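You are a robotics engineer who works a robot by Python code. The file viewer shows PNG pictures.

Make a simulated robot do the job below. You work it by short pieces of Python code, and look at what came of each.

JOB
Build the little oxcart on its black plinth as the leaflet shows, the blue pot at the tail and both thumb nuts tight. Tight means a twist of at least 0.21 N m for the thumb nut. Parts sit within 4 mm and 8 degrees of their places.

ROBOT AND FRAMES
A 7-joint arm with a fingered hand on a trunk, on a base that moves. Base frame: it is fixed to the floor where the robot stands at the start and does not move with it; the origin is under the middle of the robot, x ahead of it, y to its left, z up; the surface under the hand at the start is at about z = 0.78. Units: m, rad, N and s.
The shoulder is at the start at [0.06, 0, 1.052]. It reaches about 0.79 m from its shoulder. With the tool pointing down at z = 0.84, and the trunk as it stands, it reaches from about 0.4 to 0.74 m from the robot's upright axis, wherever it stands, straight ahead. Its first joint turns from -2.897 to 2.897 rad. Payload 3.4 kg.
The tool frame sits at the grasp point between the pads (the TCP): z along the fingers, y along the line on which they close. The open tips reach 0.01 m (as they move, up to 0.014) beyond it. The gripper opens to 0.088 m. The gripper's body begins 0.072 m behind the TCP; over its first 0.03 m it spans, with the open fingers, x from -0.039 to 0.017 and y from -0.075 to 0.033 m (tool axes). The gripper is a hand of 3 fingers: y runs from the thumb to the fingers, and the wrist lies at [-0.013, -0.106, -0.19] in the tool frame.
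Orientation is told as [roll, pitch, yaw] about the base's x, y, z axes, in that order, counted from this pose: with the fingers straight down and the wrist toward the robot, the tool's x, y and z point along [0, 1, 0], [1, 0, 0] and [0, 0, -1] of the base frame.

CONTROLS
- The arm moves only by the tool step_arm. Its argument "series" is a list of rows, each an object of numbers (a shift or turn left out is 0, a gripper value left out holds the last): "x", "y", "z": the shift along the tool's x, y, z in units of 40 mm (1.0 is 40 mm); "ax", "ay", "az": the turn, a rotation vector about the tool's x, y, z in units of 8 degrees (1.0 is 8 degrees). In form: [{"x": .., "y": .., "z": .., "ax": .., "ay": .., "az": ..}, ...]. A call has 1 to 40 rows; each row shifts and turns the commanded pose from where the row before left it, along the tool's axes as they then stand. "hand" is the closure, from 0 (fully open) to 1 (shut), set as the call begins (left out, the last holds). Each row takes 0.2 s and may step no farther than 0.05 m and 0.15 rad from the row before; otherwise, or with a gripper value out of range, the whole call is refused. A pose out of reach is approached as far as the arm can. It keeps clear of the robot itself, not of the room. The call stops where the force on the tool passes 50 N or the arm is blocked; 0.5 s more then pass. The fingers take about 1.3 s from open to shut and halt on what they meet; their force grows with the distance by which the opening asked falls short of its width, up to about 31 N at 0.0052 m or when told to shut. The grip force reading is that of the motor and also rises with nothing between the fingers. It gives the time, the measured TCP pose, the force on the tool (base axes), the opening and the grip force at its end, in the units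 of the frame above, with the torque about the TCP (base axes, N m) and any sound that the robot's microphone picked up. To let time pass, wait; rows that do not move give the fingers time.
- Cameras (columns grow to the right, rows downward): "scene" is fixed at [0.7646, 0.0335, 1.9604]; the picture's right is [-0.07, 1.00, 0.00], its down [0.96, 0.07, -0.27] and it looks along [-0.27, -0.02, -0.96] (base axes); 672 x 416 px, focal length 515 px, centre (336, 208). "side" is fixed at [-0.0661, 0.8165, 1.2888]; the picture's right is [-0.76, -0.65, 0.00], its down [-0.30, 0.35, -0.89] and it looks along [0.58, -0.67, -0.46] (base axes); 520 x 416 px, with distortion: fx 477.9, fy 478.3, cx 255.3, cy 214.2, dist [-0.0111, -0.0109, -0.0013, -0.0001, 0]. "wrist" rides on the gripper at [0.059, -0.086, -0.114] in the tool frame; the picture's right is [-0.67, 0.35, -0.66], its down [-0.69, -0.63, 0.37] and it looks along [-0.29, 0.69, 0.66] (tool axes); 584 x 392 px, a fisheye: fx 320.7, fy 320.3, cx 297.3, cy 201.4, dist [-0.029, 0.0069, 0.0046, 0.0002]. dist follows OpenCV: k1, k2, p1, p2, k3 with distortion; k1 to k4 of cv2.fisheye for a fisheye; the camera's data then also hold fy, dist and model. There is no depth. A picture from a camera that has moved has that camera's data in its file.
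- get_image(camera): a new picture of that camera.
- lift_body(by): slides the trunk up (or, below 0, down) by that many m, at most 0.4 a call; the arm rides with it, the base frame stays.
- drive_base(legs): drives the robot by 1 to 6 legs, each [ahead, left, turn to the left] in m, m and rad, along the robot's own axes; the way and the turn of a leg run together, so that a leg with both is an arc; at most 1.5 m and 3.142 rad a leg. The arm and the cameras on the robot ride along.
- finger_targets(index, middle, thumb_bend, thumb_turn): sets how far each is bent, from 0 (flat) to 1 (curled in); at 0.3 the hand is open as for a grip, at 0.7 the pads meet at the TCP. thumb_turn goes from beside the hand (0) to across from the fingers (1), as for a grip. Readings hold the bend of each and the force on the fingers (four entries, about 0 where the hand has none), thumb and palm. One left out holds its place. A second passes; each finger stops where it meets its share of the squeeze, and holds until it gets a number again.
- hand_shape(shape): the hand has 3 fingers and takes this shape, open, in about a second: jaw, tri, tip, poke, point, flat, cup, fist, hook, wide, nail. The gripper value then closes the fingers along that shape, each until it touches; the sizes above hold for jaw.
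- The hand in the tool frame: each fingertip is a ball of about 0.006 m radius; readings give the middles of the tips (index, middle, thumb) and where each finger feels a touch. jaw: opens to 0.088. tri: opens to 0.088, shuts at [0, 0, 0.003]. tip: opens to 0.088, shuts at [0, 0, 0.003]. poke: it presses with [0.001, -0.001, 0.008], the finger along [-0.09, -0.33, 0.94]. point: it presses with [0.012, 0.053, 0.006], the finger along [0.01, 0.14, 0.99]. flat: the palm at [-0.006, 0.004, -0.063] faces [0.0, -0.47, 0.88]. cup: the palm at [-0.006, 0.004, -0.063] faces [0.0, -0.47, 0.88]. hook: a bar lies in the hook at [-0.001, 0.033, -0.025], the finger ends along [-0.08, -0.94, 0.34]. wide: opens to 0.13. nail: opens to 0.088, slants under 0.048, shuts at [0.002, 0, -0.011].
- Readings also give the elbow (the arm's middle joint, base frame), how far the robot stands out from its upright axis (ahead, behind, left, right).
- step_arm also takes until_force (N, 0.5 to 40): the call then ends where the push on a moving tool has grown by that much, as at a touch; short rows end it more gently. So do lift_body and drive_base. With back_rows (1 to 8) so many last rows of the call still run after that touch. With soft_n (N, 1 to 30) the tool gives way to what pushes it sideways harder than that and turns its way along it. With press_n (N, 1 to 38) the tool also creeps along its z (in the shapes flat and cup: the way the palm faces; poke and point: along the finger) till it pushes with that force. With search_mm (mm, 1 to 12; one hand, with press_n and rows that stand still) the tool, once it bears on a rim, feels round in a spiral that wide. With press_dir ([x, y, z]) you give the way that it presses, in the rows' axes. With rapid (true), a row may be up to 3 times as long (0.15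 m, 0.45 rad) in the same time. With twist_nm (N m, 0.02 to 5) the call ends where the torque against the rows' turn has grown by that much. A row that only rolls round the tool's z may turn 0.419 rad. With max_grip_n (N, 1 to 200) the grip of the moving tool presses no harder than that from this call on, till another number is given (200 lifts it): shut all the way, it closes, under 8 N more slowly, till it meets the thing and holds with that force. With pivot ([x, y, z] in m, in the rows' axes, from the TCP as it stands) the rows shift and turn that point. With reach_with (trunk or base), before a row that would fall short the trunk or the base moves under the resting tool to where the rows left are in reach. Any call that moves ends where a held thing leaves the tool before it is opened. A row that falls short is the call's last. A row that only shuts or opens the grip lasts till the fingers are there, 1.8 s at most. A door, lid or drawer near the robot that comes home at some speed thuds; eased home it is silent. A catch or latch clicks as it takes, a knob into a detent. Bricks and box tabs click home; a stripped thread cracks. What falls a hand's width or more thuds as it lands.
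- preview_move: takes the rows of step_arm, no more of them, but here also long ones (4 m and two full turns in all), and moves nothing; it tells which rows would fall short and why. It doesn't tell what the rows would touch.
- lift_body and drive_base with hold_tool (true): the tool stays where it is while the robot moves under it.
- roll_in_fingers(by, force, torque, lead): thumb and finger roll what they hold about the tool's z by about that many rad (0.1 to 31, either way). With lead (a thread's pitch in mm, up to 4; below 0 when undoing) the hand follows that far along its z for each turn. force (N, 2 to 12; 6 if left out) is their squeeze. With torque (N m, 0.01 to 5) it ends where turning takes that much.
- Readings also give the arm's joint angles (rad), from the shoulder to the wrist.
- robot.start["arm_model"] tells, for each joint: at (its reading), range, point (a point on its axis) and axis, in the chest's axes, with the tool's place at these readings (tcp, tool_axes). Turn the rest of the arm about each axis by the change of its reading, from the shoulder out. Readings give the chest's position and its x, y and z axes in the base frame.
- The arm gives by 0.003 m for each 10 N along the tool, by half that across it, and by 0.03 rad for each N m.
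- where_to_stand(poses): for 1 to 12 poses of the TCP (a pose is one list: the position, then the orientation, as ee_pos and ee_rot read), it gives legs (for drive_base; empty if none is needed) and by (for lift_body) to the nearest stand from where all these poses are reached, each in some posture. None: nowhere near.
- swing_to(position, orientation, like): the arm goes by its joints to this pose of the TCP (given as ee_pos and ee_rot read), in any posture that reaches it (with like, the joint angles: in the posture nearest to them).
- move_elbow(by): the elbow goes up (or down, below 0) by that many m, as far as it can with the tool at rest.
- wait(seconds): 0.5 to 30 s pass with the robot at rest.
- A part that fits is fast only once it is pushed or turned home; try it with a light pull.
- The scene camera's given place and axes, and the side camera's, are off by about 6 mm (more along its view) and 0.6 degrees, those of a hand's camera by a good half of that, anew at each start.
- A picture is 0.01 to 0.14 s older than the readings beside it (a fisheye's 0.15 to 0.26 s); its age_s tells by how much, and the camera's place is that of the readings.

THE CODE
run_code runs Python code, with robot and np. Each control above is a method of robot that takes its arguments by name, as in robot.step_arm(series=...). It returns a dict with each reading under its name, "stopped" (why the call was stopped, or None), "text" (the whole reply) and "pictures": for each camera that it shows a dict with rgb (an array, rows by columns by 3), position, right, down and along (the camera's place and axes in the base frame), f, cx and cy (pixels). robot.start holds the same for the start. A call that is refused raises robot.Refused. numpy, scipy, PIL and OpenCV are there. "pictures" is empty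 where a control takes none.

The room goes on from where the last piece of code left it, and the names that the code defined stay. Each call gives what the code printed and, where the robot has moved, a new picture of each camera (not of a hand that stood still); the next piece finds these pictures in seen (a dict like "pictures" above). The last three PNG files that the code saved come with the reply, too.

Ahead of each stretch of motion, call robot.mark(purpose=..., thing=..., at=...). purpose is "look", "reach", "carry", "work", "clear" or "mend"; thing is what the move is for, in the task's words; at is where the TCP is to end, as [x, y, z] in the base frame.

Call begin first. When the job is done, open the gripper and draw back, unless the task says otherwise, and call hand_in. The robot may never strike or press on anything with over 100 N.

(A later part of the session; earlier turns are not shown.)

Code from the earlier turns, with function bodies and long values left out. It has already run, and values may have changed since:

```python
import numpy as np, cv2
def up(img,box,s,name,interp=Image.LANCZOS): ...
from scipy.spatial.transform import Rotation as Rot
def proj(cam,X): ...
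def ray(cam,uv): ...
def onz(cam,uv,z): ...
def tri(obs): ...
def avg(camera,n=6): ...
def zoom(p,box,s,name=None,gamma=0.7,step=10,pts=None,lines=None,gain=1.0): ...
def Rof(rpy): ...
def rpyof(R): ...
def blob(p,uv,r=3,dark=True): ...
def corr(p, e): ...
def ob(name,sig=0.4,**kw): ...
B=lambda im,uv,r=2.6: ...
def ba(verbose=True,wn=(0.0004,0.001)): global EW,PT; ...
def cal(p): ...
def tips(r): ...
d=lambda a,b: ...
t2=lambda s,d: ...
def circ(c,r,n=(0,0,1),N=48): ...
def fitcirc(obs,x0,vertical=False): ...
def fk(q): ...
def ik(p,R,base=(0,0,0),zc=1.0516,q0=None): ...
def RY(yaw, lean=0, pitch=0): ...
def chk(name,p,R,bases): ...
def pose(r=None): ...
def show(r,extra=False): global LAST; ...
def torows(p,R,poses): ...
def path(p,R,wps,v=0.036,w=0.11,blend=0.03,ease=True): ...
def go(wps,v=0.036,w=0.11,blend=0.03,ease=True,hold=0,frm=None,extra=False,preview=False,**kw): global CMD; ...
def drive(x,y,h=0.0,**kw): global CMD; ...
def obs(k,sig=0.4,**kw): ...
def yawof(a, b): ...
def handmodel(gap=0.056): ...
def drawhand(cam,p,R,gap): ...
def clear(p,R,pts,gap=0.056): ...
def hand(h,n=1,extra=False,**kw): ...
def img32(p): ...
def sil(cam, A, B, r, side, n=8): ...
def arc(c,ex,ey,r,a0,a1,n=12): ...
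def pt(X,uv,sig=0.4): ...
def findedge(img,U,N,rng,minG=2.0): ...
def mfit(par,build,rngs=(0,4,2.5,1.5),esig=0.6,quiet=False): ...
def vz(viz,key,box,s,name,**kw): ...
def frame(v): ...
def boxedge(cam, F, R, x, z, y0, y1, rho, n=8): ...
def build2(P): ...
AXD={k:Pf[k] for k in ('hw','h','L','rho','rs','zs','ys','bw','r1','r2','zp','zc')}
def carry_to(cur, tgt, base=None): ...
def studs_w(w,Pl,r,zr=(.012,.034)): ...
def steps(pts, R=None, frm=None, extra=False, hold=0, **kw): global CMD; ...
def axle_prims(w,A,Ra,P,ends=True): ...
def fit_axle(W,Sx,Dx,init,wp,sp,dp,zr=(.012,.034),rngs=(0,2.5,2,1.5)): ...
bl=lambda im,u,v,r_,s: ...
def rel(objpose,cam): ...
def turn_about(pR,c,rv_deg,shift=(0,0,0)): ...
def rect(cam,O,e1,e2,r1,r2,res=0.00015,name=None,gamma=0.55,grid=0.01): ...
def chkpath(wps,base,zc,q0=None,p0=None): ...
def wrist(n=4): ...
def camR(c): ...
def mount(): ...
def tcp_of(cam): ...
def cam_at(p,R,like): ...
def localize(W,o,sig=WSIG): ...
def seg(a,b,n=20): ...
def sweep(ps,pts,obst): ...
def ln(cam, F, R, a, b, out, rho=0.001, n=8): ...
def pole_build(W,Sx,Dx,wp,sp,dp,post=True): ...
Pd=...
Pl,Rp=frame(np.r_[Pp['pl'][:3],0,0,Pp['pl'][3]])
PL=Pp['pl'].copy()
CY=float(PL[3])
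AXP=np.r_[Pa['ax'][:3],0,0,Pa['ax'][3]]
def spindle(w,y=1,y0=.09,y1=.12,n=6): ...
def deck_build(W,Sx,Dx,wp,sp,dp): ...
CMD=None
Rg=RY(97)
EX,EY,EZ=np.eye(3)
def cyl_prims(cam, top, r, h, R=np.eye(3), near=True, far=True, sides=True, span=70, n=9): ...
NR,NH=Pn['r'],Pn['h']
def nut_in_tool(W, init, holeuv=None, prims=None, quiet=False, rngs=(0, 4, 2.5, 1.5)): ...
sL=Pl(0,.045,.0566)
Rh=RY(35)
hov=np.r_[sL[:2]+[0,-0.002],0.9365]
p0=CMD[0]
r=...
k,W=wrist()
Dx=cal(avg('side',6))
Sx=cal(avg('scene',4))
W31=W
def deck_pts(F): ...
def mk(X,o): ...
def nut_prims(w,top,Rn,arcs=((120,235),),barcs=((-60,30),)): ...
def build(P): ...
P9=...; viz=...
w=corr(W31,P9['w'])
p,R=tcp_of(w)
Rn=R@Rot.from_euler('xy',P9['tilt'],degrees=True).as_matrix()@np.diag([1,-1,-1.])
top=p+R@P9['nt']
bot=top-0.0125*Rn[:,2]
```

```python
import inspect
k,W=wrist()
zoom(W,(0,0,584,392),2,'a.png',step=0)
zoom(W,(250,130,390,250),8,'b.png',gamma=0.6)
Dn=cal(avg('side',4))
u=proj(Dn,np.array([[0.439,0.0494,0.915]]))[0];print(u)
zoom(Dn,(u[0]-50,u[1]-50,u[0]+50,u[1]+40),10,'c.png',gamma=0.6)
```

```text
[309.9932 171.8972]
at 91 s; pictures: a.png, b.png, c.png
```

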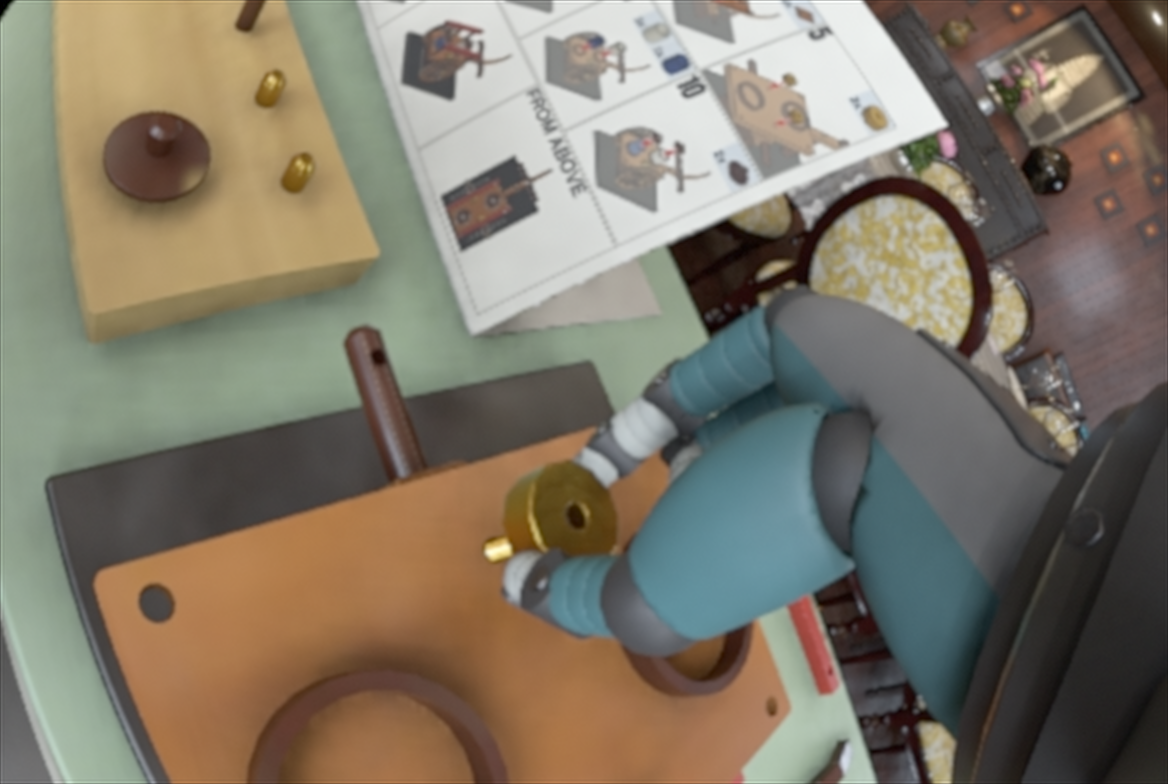

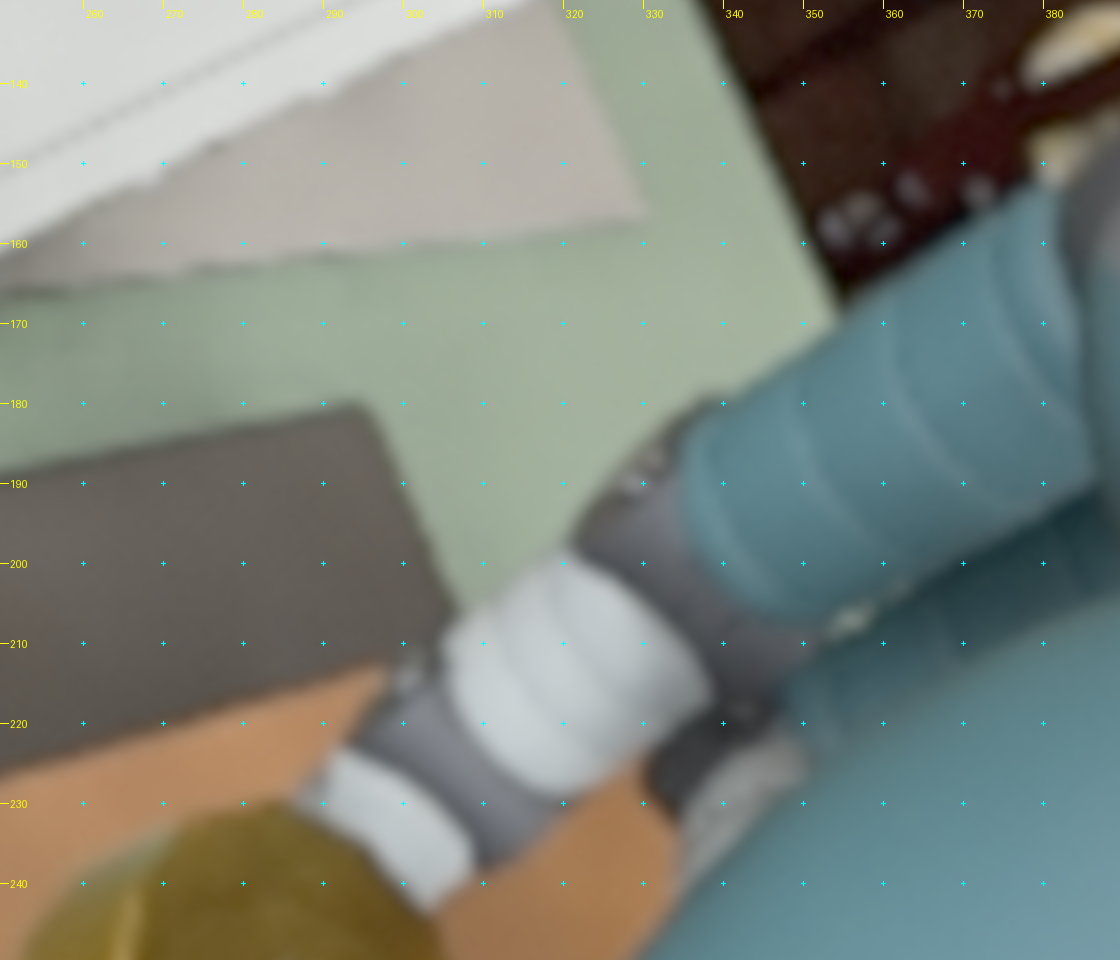

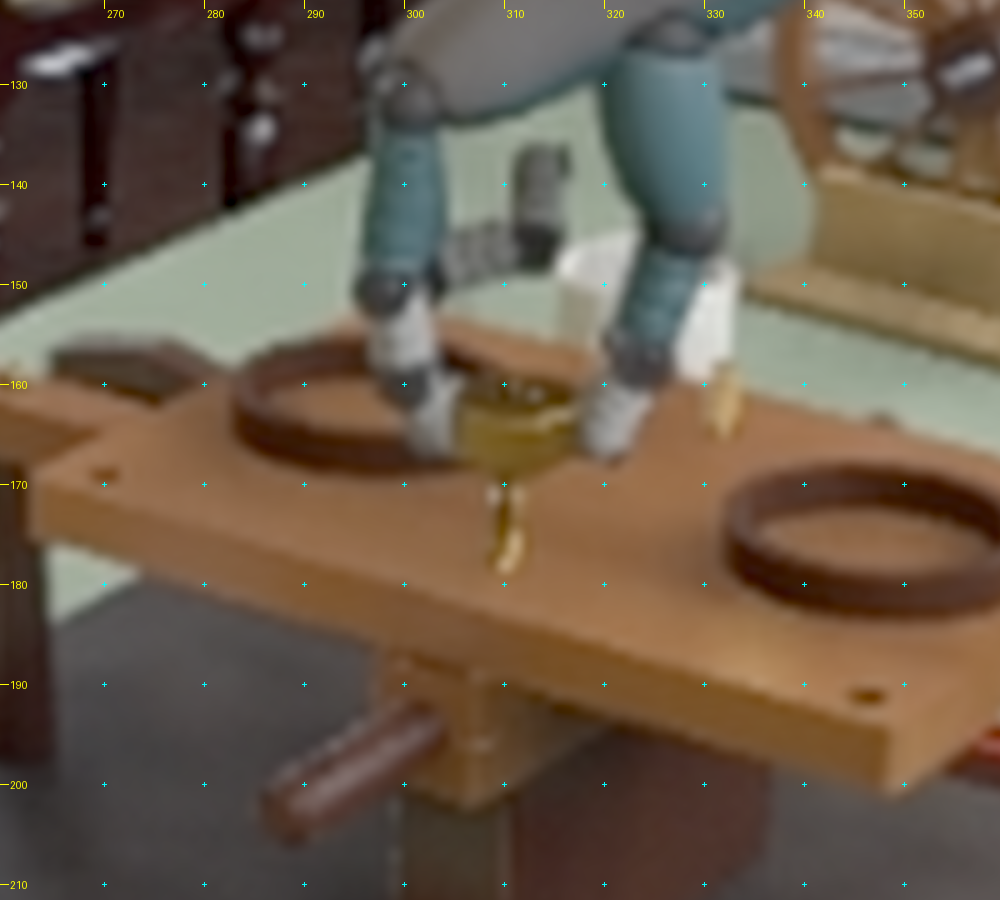

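```python
def deck_pts(F):
    cx,cy=Pd['cx'],Pd['cy'];A,Ra=frame(AXP)
    return {**PT,'1':F(-cx,-cy,0),'2':F(-cx,cy,0),'3':F(cx,-cy,0),'4':F(cx,cy,0),'L':F(0,.045,0),'R':F(0,-.045,0),'spL':A(0,.1151,AXD['zs']+AXD['rs']*.95),'spR':A(0,-.1151,AXD['zs']+AXD['rs']*.95)}
w=corr(W,P9['w']);p,R=tcp_of(w);top=p+R@P9['nt'];print(p,top,NH)
L=[proj(w,np.array([top+[0,0,-z] for z in np.linspace(0,top[2]-0.904,8)])),proj(w,circ(top,NR)) if False else proj(w,np.array([top+NR*np.array([np.cos(a),np.sin(a),0]) for a in np.linspace(0,6.3,40)]))]
L.append(proj(w,np.array([np.r_[P9['st'],0.904]+0.004*np.array([np.cos(a),np.sin(a),0]) for a in np.linspace(0,6.3,40)])))
L.append(proj(w,np.array([top+[0,0,-NH]+NR*np.array([np.cos(a),np.sin(a),0]) for a in np.linspace(0,6.3,40)])))
zoom(W,(230,220,320,295),12,'a.png',gamma=0.7,lines=L)
zoom(W,(230,220,320,295),12,'b.png',gamma=0.7)
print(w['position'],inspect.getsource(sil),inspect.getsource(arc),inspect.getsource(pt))
```

```text
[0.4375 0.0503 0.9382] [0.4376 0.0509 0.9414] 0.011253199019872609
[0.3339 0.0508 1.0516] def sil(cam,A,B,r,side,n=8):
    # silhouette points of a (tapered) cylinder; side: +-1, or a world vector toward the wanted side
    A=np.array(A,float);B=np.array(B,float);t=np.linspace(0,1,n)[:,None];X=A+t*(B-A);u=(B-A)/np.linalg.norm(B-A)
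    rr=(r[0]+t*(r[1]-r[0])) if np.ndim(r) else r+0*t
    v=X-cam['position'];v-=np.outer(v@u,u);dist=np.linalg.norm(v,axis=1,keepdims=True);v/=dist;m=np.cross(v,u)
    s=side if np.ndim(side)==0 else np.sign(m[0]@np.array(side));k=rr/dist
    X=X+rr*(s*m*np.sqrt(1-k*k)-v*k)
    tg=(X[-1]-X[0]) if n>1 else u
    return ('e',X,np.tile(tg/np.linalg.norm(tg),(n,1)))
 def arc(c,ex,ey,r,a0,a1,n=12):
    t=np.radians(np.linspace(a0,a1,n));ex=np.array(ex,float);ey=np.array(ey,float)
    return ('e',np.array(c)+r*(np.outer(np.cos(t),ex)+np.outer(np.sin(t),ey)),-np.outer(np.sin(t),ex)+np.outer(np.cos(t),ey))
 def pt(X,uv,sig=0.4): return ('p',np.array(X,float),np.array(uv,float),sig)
at 91 s; pictures: a.png, b.png
```

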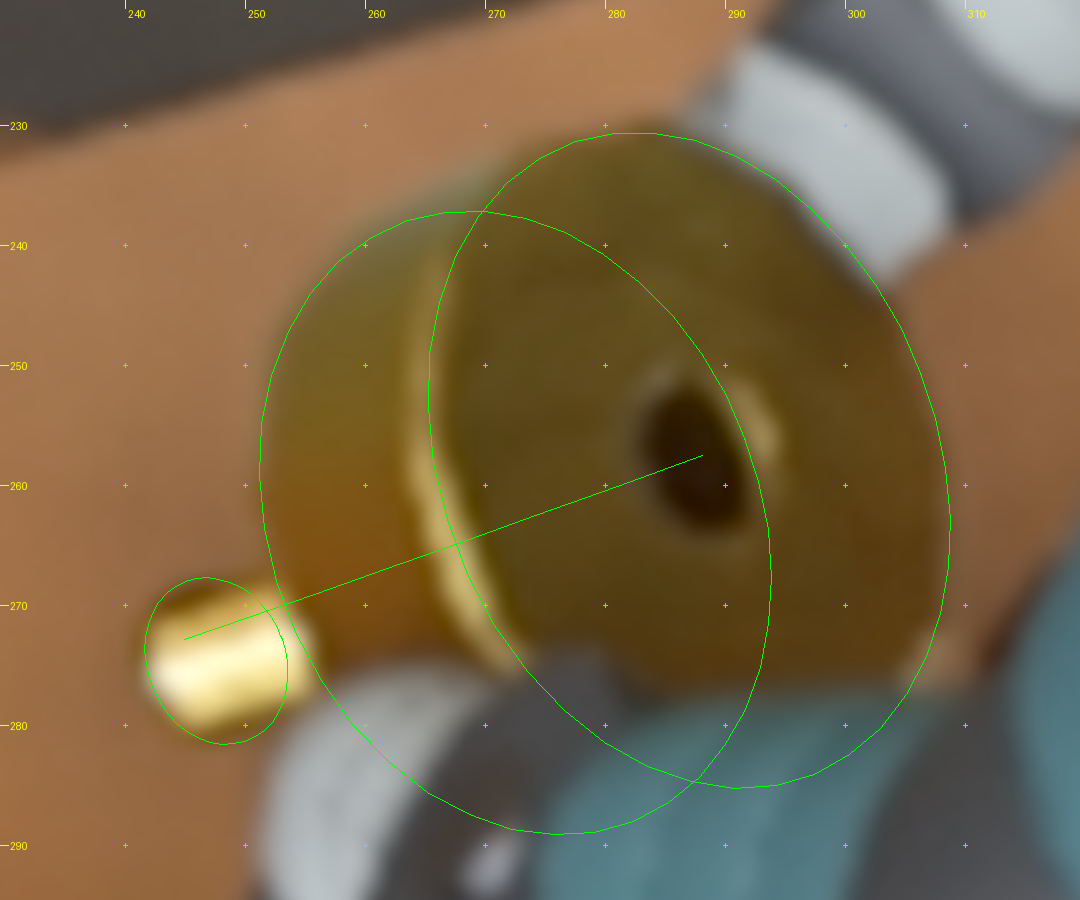

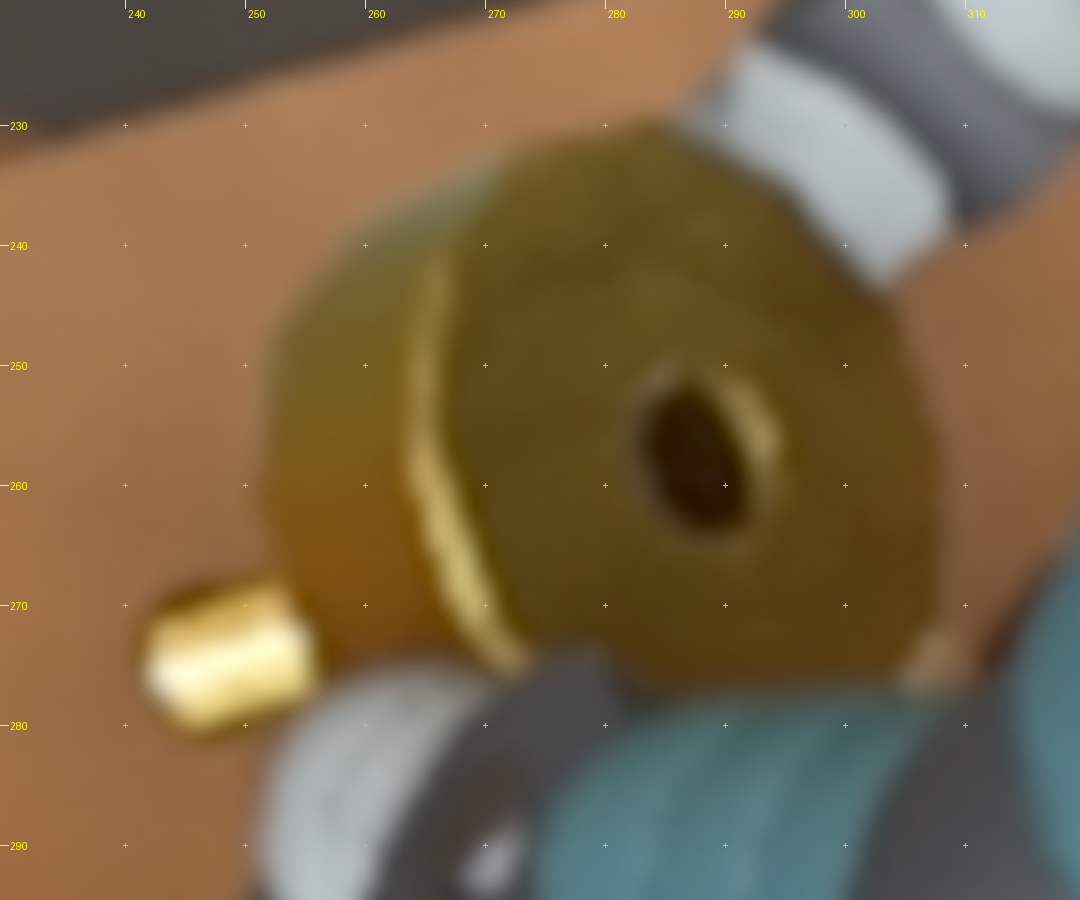

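```python
p0=CMD[0].copy();p1=p0+[0.0013,-0.0015,0]
robot.mark(purpose='carry',thing='thumb nut',at=[float(p1[0]),float(p1[1]),0.922])
r=steps([p1+[0,0,-z] for z in (0.004,0.007,0.009,0.0105,0.012,0.0135,0.015,0.0165,0.018)],until_force=2.5,extra=True)
k,W=wrist()
zoom(W,(230,220,320,295),12,'b.png',gamma=0.7)
Dn=cal(avg('side',4))
zoom(Dn,(280,145,340,195),16,'c.png',gamma=0.6)
```

```text
t 92.8 stop None pos [0.4392, 0.0471, 0.9197] rpy [-0.46 -0.23 34.66] F [-1.1, 0.4, -0.7] T [0.05, 0.01, 0.03] gap 0.0174 grip 15.0 q [-0.26 -0.08 -0.53  2.17  0.7   0.74 -1.35]
time_s: 92.8
ee_pos: [0.4392, 0.0471, 0.9197]
ee_rot: [-0.008, -0.004, 0.605]
contact_force: [-1.1, 0.4, -0.7]
torque: [0.05, 0.01, 0.03]
finger_gap: 0.0174
grip_force: 15.0
shape: tip
bend: [0.6, 1.0, 0.61, 1.0]
finger forces: [14.1, 0.0, 0.1, 0.0, 14.9, 0.0]
fingertips: [[0.0011, 0.0153, 0.0038], [-0.0072, -0.0029, -0.0492], [0.0011, -0.0175, 0.002]]
touch: [[0.0012, 0.0125, 0.0031], -, [0.0011, -0.0137, 0.0033]]
joint angles: [-0.255, -0.082, -0.534, 2.166, 0.7, 0.735, -1.354]
elbow: [0.0836, 0.0488, 1.2335]
joints allow a turn about the tool's z of: [0.524, -2.269]
trunk travel left (down, up): [-0.444, 0.146]
robot x, y, heading: [0.0126, 0.0653, -0.001]
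stands out: [0.468, 0.262, 0.268, 0.268]
chest position: [0.0106, 0.0643, 0.9714]
chest axes: [[1.0, -0.0018, 0.0005], [0.0018, 1.0, -0.0004], [-0.0005, 0.0004, 1.0]]
  err mm [-0.1  1.1  1.2] ff [14.1, 0.0, 0.1, 0.0, 14.9, 0.0] meanF None
at 93 s; pictures: scene, wrist, side, b.png, c.png
```

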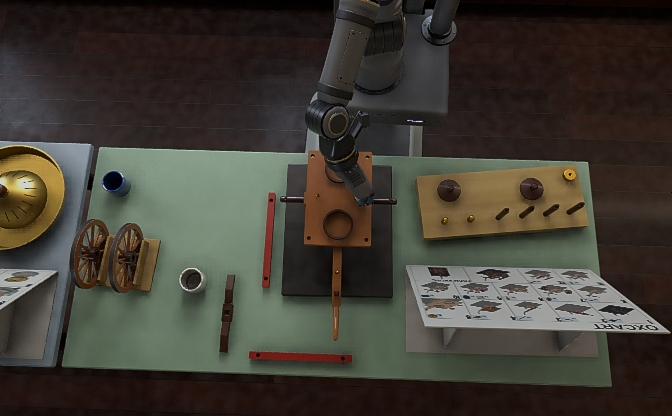

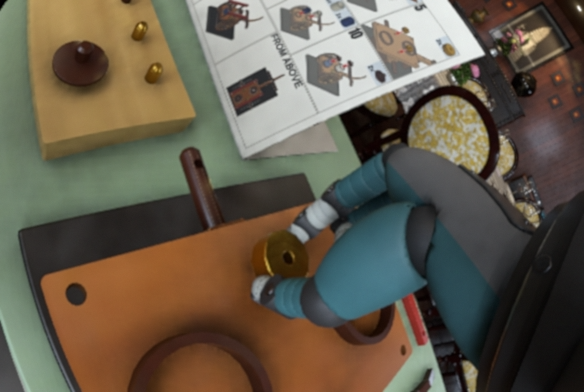

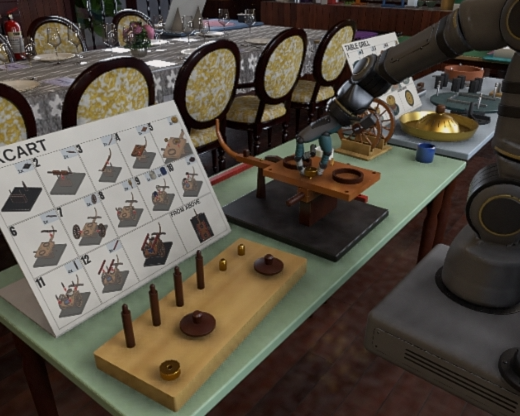

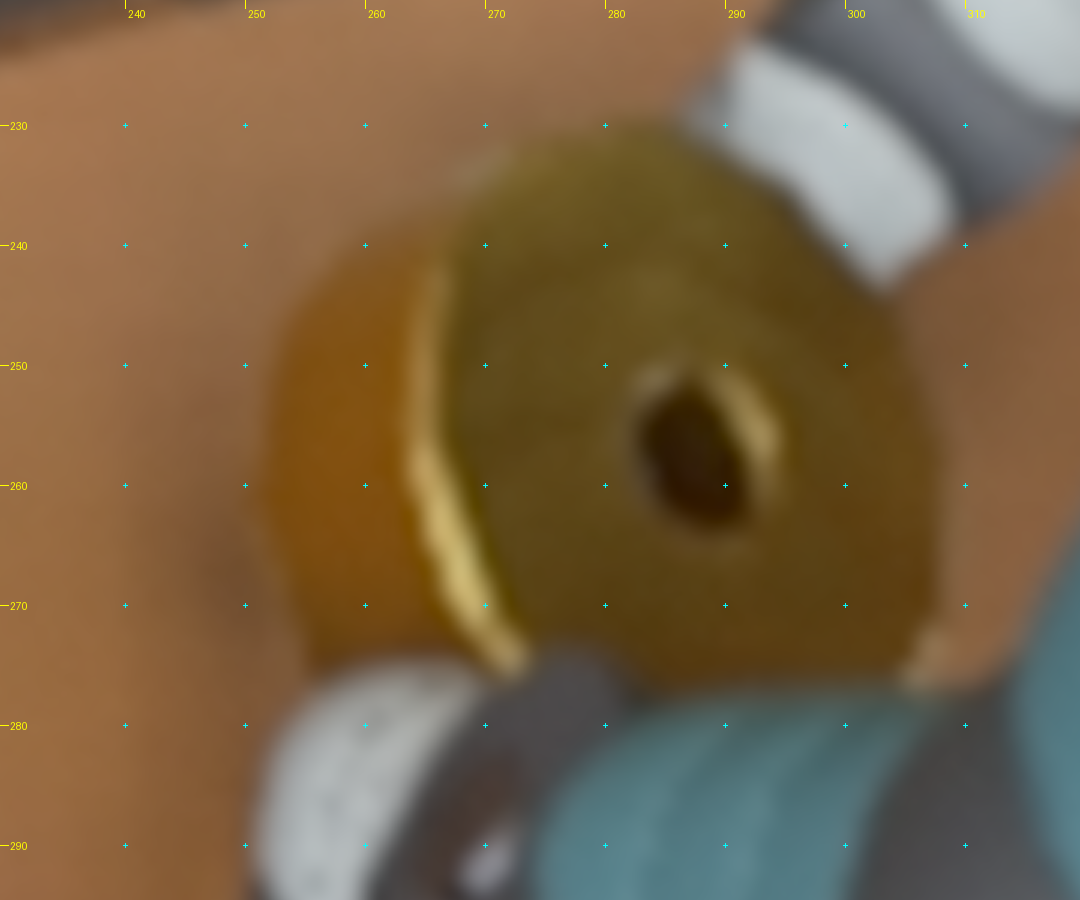

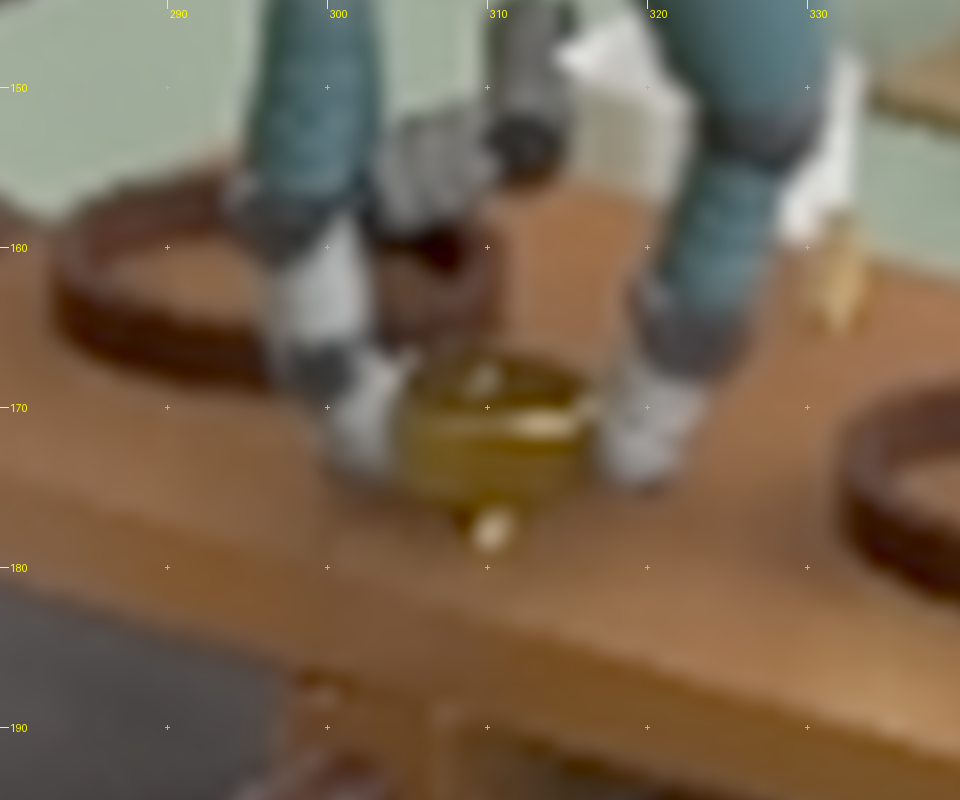

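```python
p1=CMD[0].copy()
r=steps([p1+[0,0,-z] for z in (0.001,0.002,0.003,0.004,0.005)],until_force=2.0,hold=2)
print(r['mean force'] if 'mean force' in r else None, r['fingertips'],r['touch'])
k,W=wrist()
zoom(W,(230,220,320,295),12,'b.png',gamma=0.7)
Dn=cal(avg('side',4))
zoom(Dn,(280,145,340,195),16,'c.png',gamma=0.6)
```

```text
t 93.9 stop stopped in row 3: the force on the tool changed by as much as was asked; the commanded pose now lies on the row's line, as far along as the tool got pos [0.439, 0.0469, 0.9196] rpy [-0.46 -0.23 34.66] F [1.3, 2.0, 0.6] T [0.01, -0.01, 0.01] gap 0.0174 grip 14.3 q [-0.26 -0.08 -0.54  2.17  0.7   0.74 -1.36]
  err mm [-0.3  0.9  6.1] ff [15.8, 0.0, 0.1, 0.1, 13.9, 0.1] meanF None
None [[0.0004, 0.0167, 0.0048], [-0.0072, -0.0029, -0.0492], [0.0023, -0.0167, 0.0036]] [[0.0012, 0.012, 0.0038], None, [0.0023, -0.0132, 0.0028]]
at 94 s; pictures: scene, wrist, side, b.png, c.png
```

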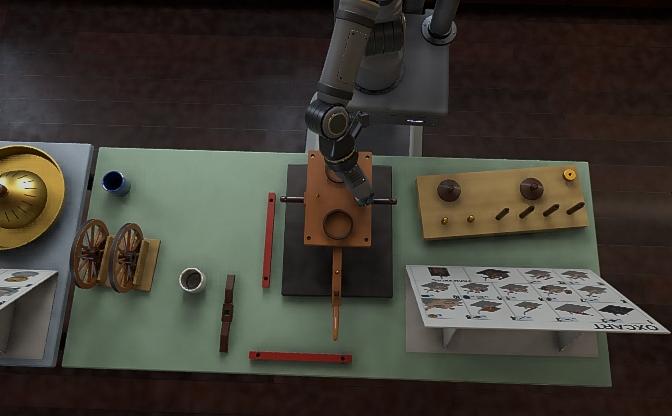

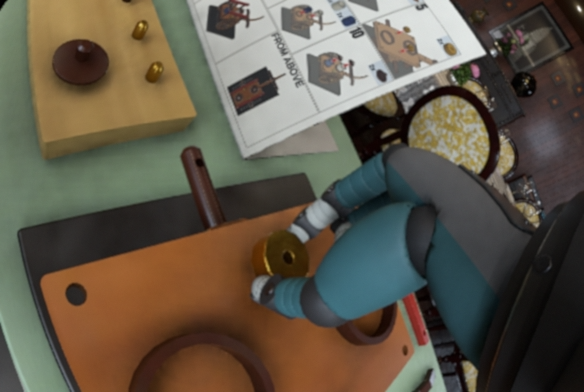

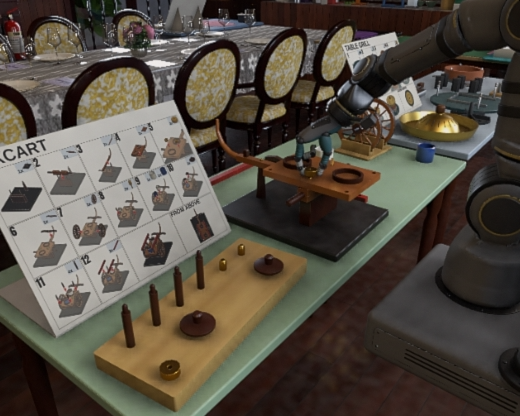

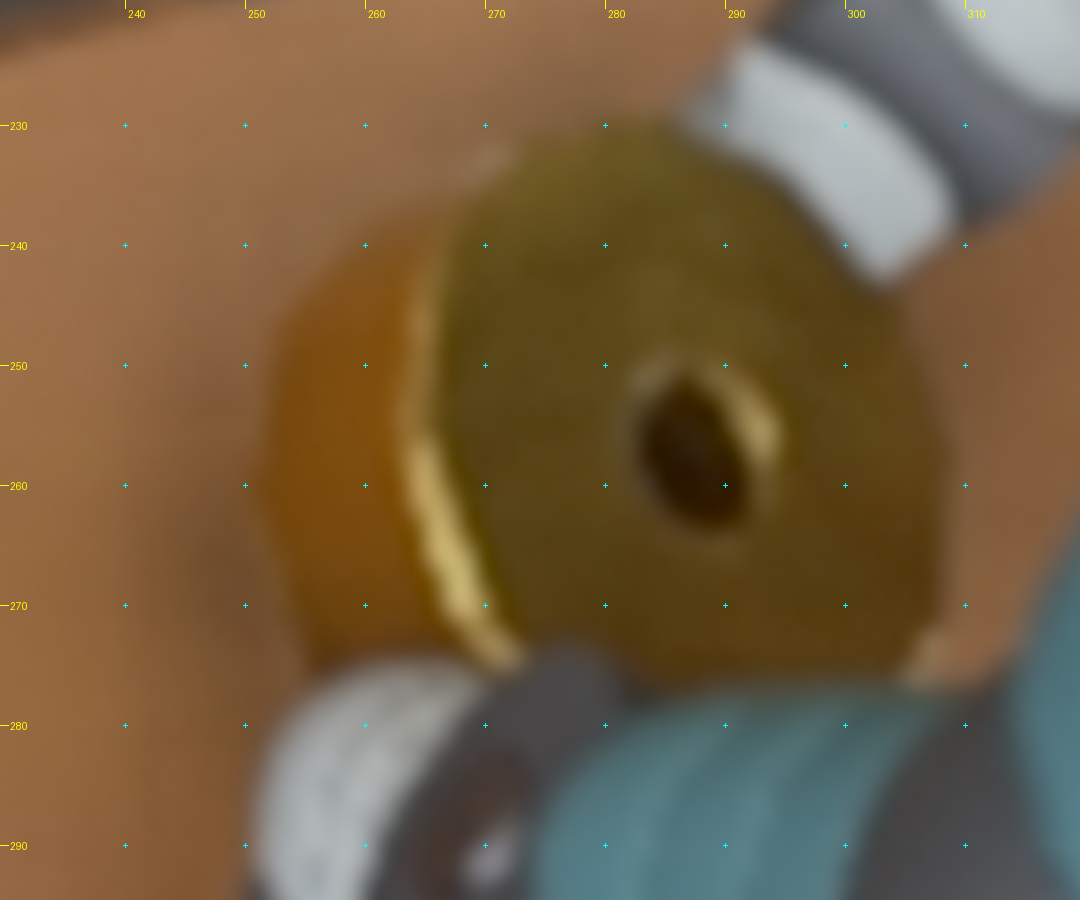

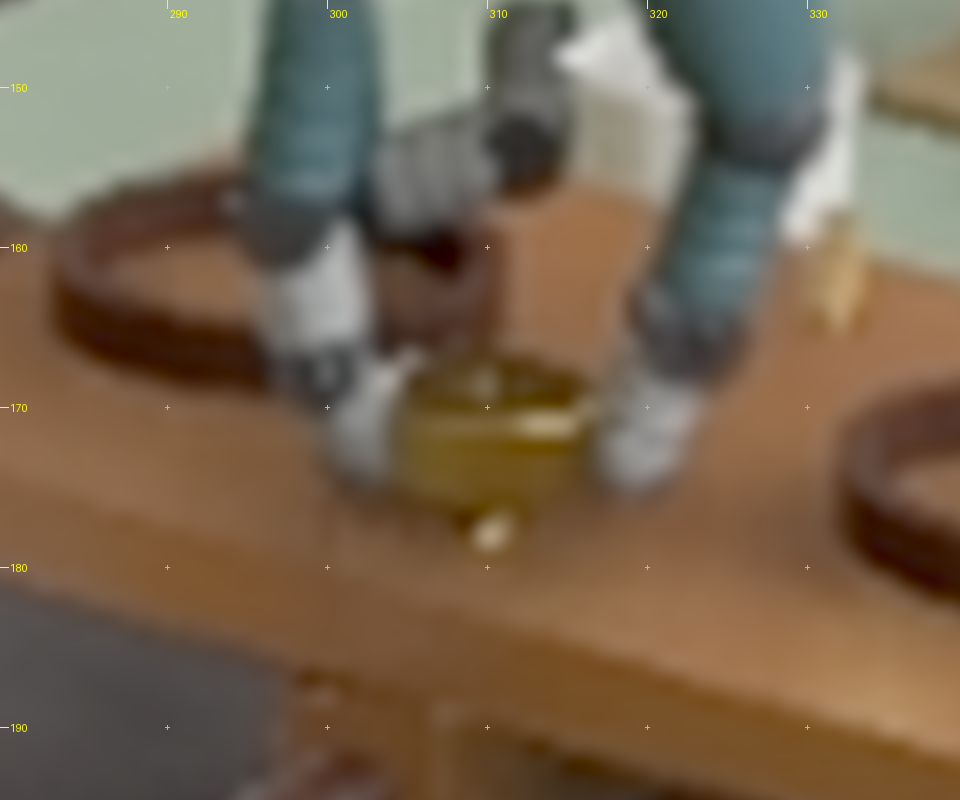

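```python
robot.mark(purpose='work',thing='thumb nut',at=[0.439,0.047,0.914])
r=show(robot.roll_in_fingers(by=6.3,lead=1.8,torque=0.29),True);CMD=None
k,W=wrist()
zoom(W,(230,220,320,295),12,'b.png',gamma=0.7)
Dn=cal(avg('side',4))
zoom(Dn,(280,145,340,195),16,'c.png',gamma=0.6)
```

```text
t 114.4 stop None pos [0.4392, 0.0461, 0.9159] rpy [-0.46 -0.23 34.66] F [-0.3, -0.3, -0.5] T [0.0, 0.01, 0.01] gap 0.0248 grip 0.0 q [-0.26 -0.08 -0.54  2.17  0.7   0.73 -1.36]
time_s: 114.4
ee_pos: [0.4392, 0.0461, 0.9159]
ee_rot: [-0.008, -0.004, 0.605]
contact_force: [-0.3, -0.3, -0.5]
torque: [0.0, 0.01, 0.01]
finger_gap: 0.0248
grip_force: 0.0
shape: tip
bend: [0.57, 0.96, 0.59, 1.0]
finger forces: [0.1, 0.0, 0.0, 0.0, 0.0, 0.0]
fingertips: [[0.0048, 0.0187, 0.0041], [-0.0069, -0.0026, -0.0433], [-0.0044, -0.0206, 0.0029]]
joint angles: [-0.255, -0.08, -0.536, 2.169, 0.703, 0.733, -1.361]
elbow: [0.0836, 0.0488, 1.2335]
trunk travel left (down, up): [-0.445, 0.145]
robot x, y, heading: [0.0126, 0.0653, -0.001]
stands out: [0.467, 0.262, 0.268, 0.268]
chest position: [0.0105, 0.0643, 0.9714]
chest axes: [[1.0, -0.0018, 0.0005], [0.0018, 1.0, -0.0004], [-0.0005, 0.0004, 1.0]]
fingers rolled: 6.318
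strokes: 10
at 114 s; pictures: scene, wrist, side, b.png, c.png
```

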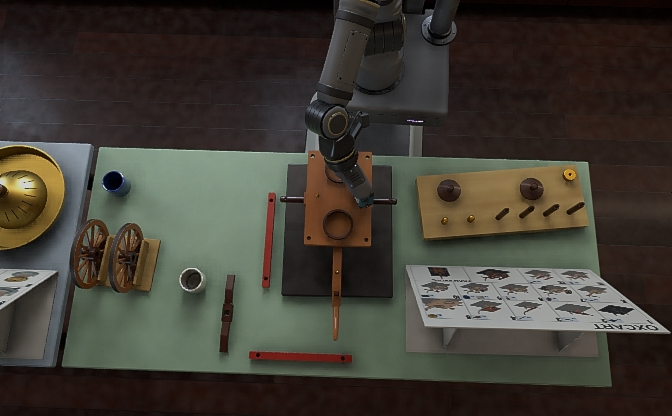

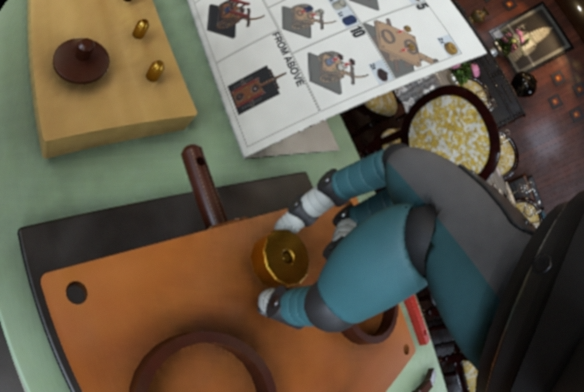

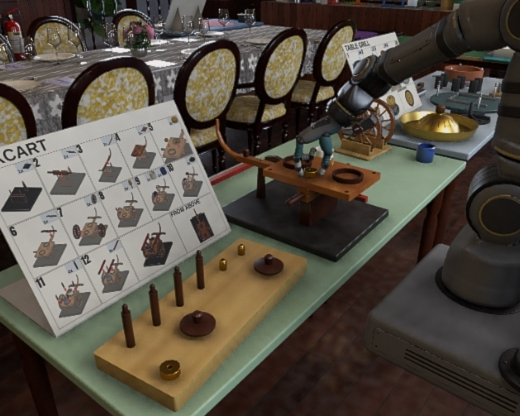

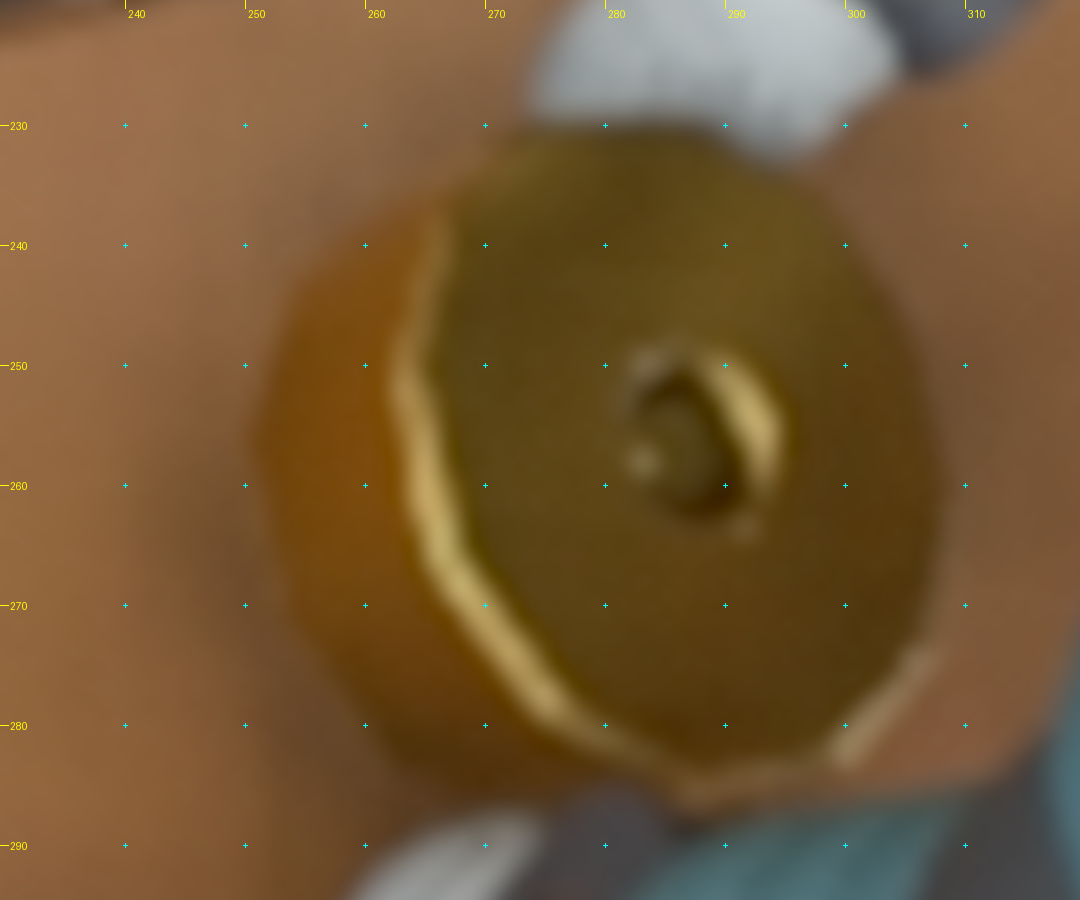

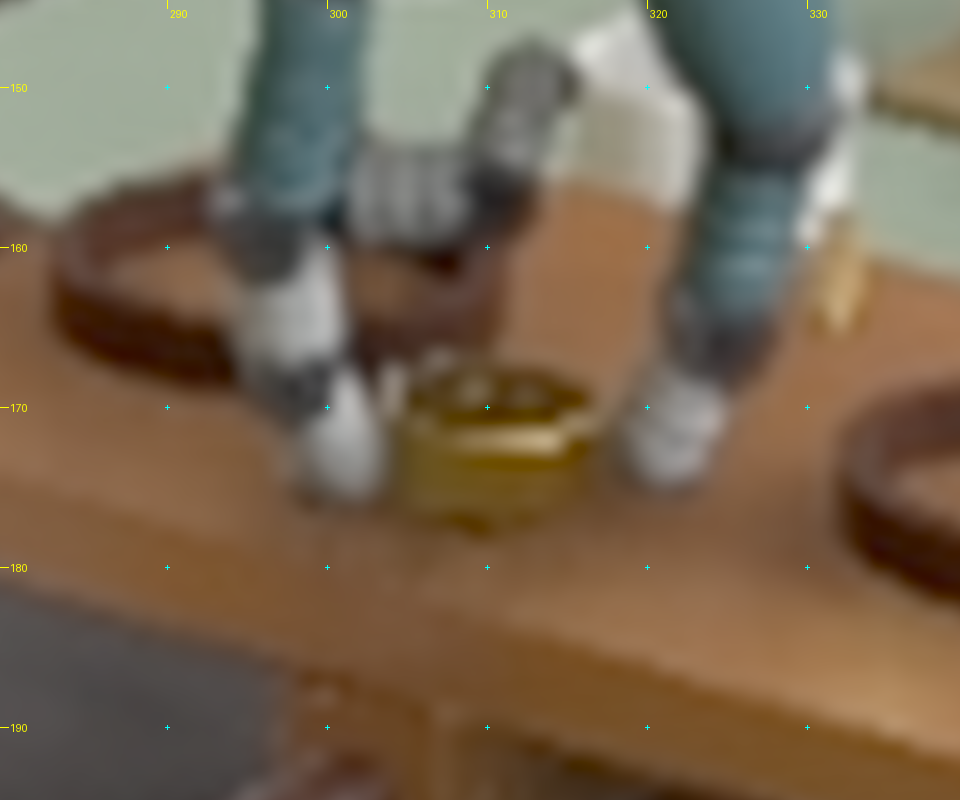

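```python
r=show(robot.roll_in_fingers(by=25,lead=0.9,torque=0.29),True);CMD=None
k,W=wrist()
zoom(W,(230,220,320,295),12,'b.png',gamma=0.7)
Dn=cal(avg('side',4))
zoom(Dn,(280,145,340,195),16,'c.png',gamma=0.6)
```

```text
t 202.8 stop None pos [0.418, 0.0539, 0.9127] rpy [ 0.63 -1.49 -4.18] F [-0.8, -0.6, 2.0] T [-0.02, 0.09, -0.02] gap 0.0718 grip 0.1 q [ 0.19 -0.31  0.11  2.42  0.13  0.36 -0.11]
time_s: 202.8
ee_pos: [0.418, 0.0539, 0.9127]
ee_rot: [0.011, -0.026, -0.073]
contact_force: [-0.8, -0.6, 2.0]
mean force: [0.32, 0.34, 2.59]
torque: [-0.02, 0.09, -0.02]
finger_gap: 0.0718
grip_force: 0.1
shape: tip
bend: [0.34, 0.93, 0.38, 0.99]
finger forces: [0.1, 0.0, 0.1, 0.0, 2.2, 0.0]
fingertips: [[0.0004, 0.0444, 0.0035], [-0.0075, -0.0029, -0.0399], [-0.0002, -0.0442, 0.0002]]
touch: [-, -, [0.0024, -0.0483, 0.0074]]
joint angles: [0.192, -0.307, 0.106, 2.419, 0.131, 0.361, -0.11]
elbow: [0.0255, 0.075, 1.2316]
trunk travel left (down, up): [-0.445, 0.145]
robot x, y, heading: [0.0126, 0.0653, -0.001]
stands out: [0.46, 0.262, 0.268, 0.268]
chest position: [0.0095, 0.0652, 0.9712]
chest axes: [[1.0, -0.0018, 0.001], [0.0018, 1.0, -0.0005], [-0.001, 0.0005, 1.0]]
fingers rolled: 17.174
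strokes: 25
at 203 s; pictures: scene, wrist, side, b.png, c.png
```

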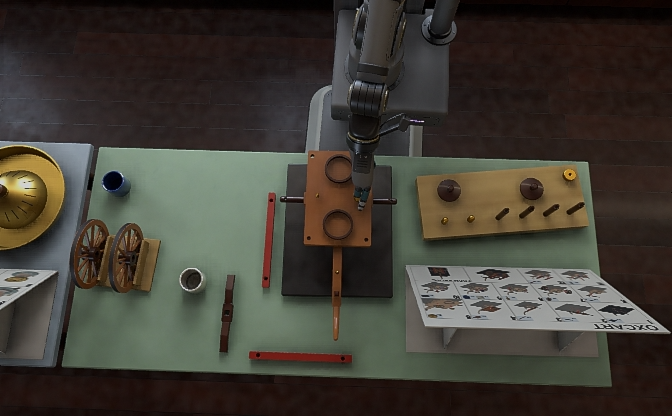

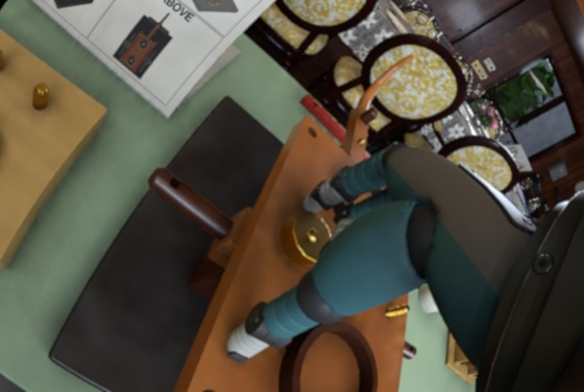

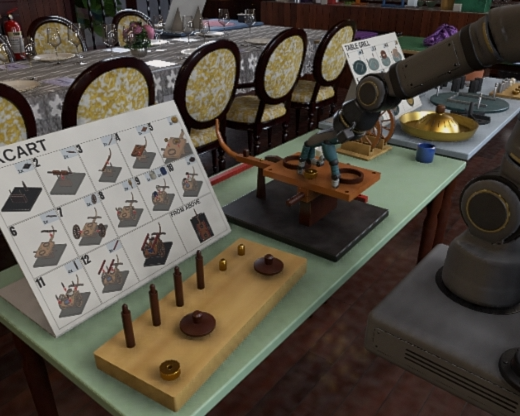

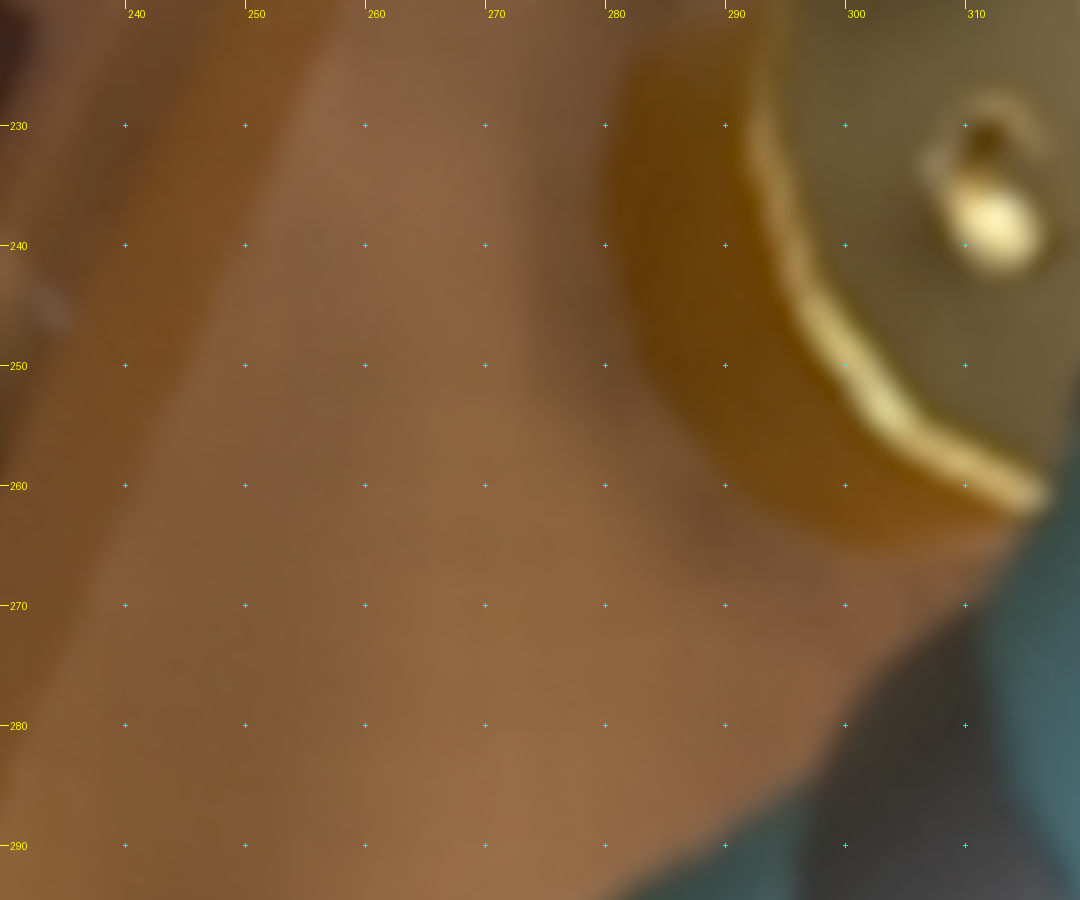

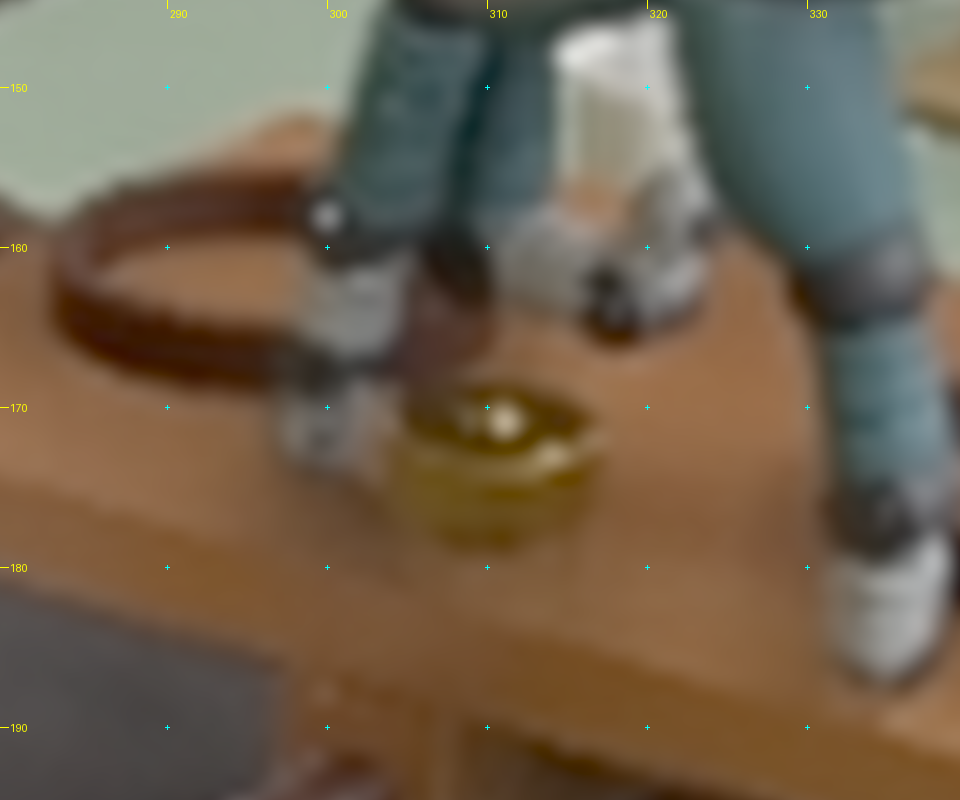

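```python
print({k:v for k,v in r.items() if k not in('pictures','text')})
zoom(W,(0,0,584,392),2,'a.png',step=0)
zoom(W,(265,195,345,275),12,'b.png',gamma=0.7)
Sn=cal(avg('scene',4))
zoom(Sn,(270,140,410,300),7,'c.png',gamma=0.7)
```

```text
{'stopped': None, 'time_s': 202.8, 'ee_pos': [0.418, 0.0539, 0.9127], 'ee_rot': [0.011, -0.026, -0.073], 'contact_force': [-0.8, -0.6, 2.0], 'mean force': [0.32, 0.34, 2.59], 'torque': [-0.02, 0.09, -0.02], 'finger_gap': 0.0718, 'grip_force': 0.1, 'shape': 'tip', 'bend': [0.34, 0.93, 0.38, 0.99], 'finger forces': [0.1, 0.0, 0.1, 0.0, 2.2, 0.0], 'fingertips': [[0.0004, 0.0444, 0.0035], [-0.0075, -0.0029, -0.0399], [-0.0002, -0.0442, 0.0002]], 'touch': [None, None, [0.0024, -0.0483, 0.0074]], 'joint angles': [0.192, -0.307, 0.106, 2.419, 0.131, 0.361, -0.11], 'elbow': [0.0255, 0.075, 1.2316], 'trunk travel left (down, up)': [-0.445, 0.145], 'robot x, y, heading': [0.0126, 0.0653, -0.001], 'stands out': [0.46, 0.262, 0.268, 0.268], 'chest position': [0.0095, 0.0652, 0.9712], 'chest axes': [[1.0, -0.0018, 0.001], [0.0018, 1.0, -0.0005], [-0.001, 0.0005, 1.0]], 'fingers rolled': 17.174, 'strokes': 25}
at 203 s; pictures: a.png, b.png, c.png
```

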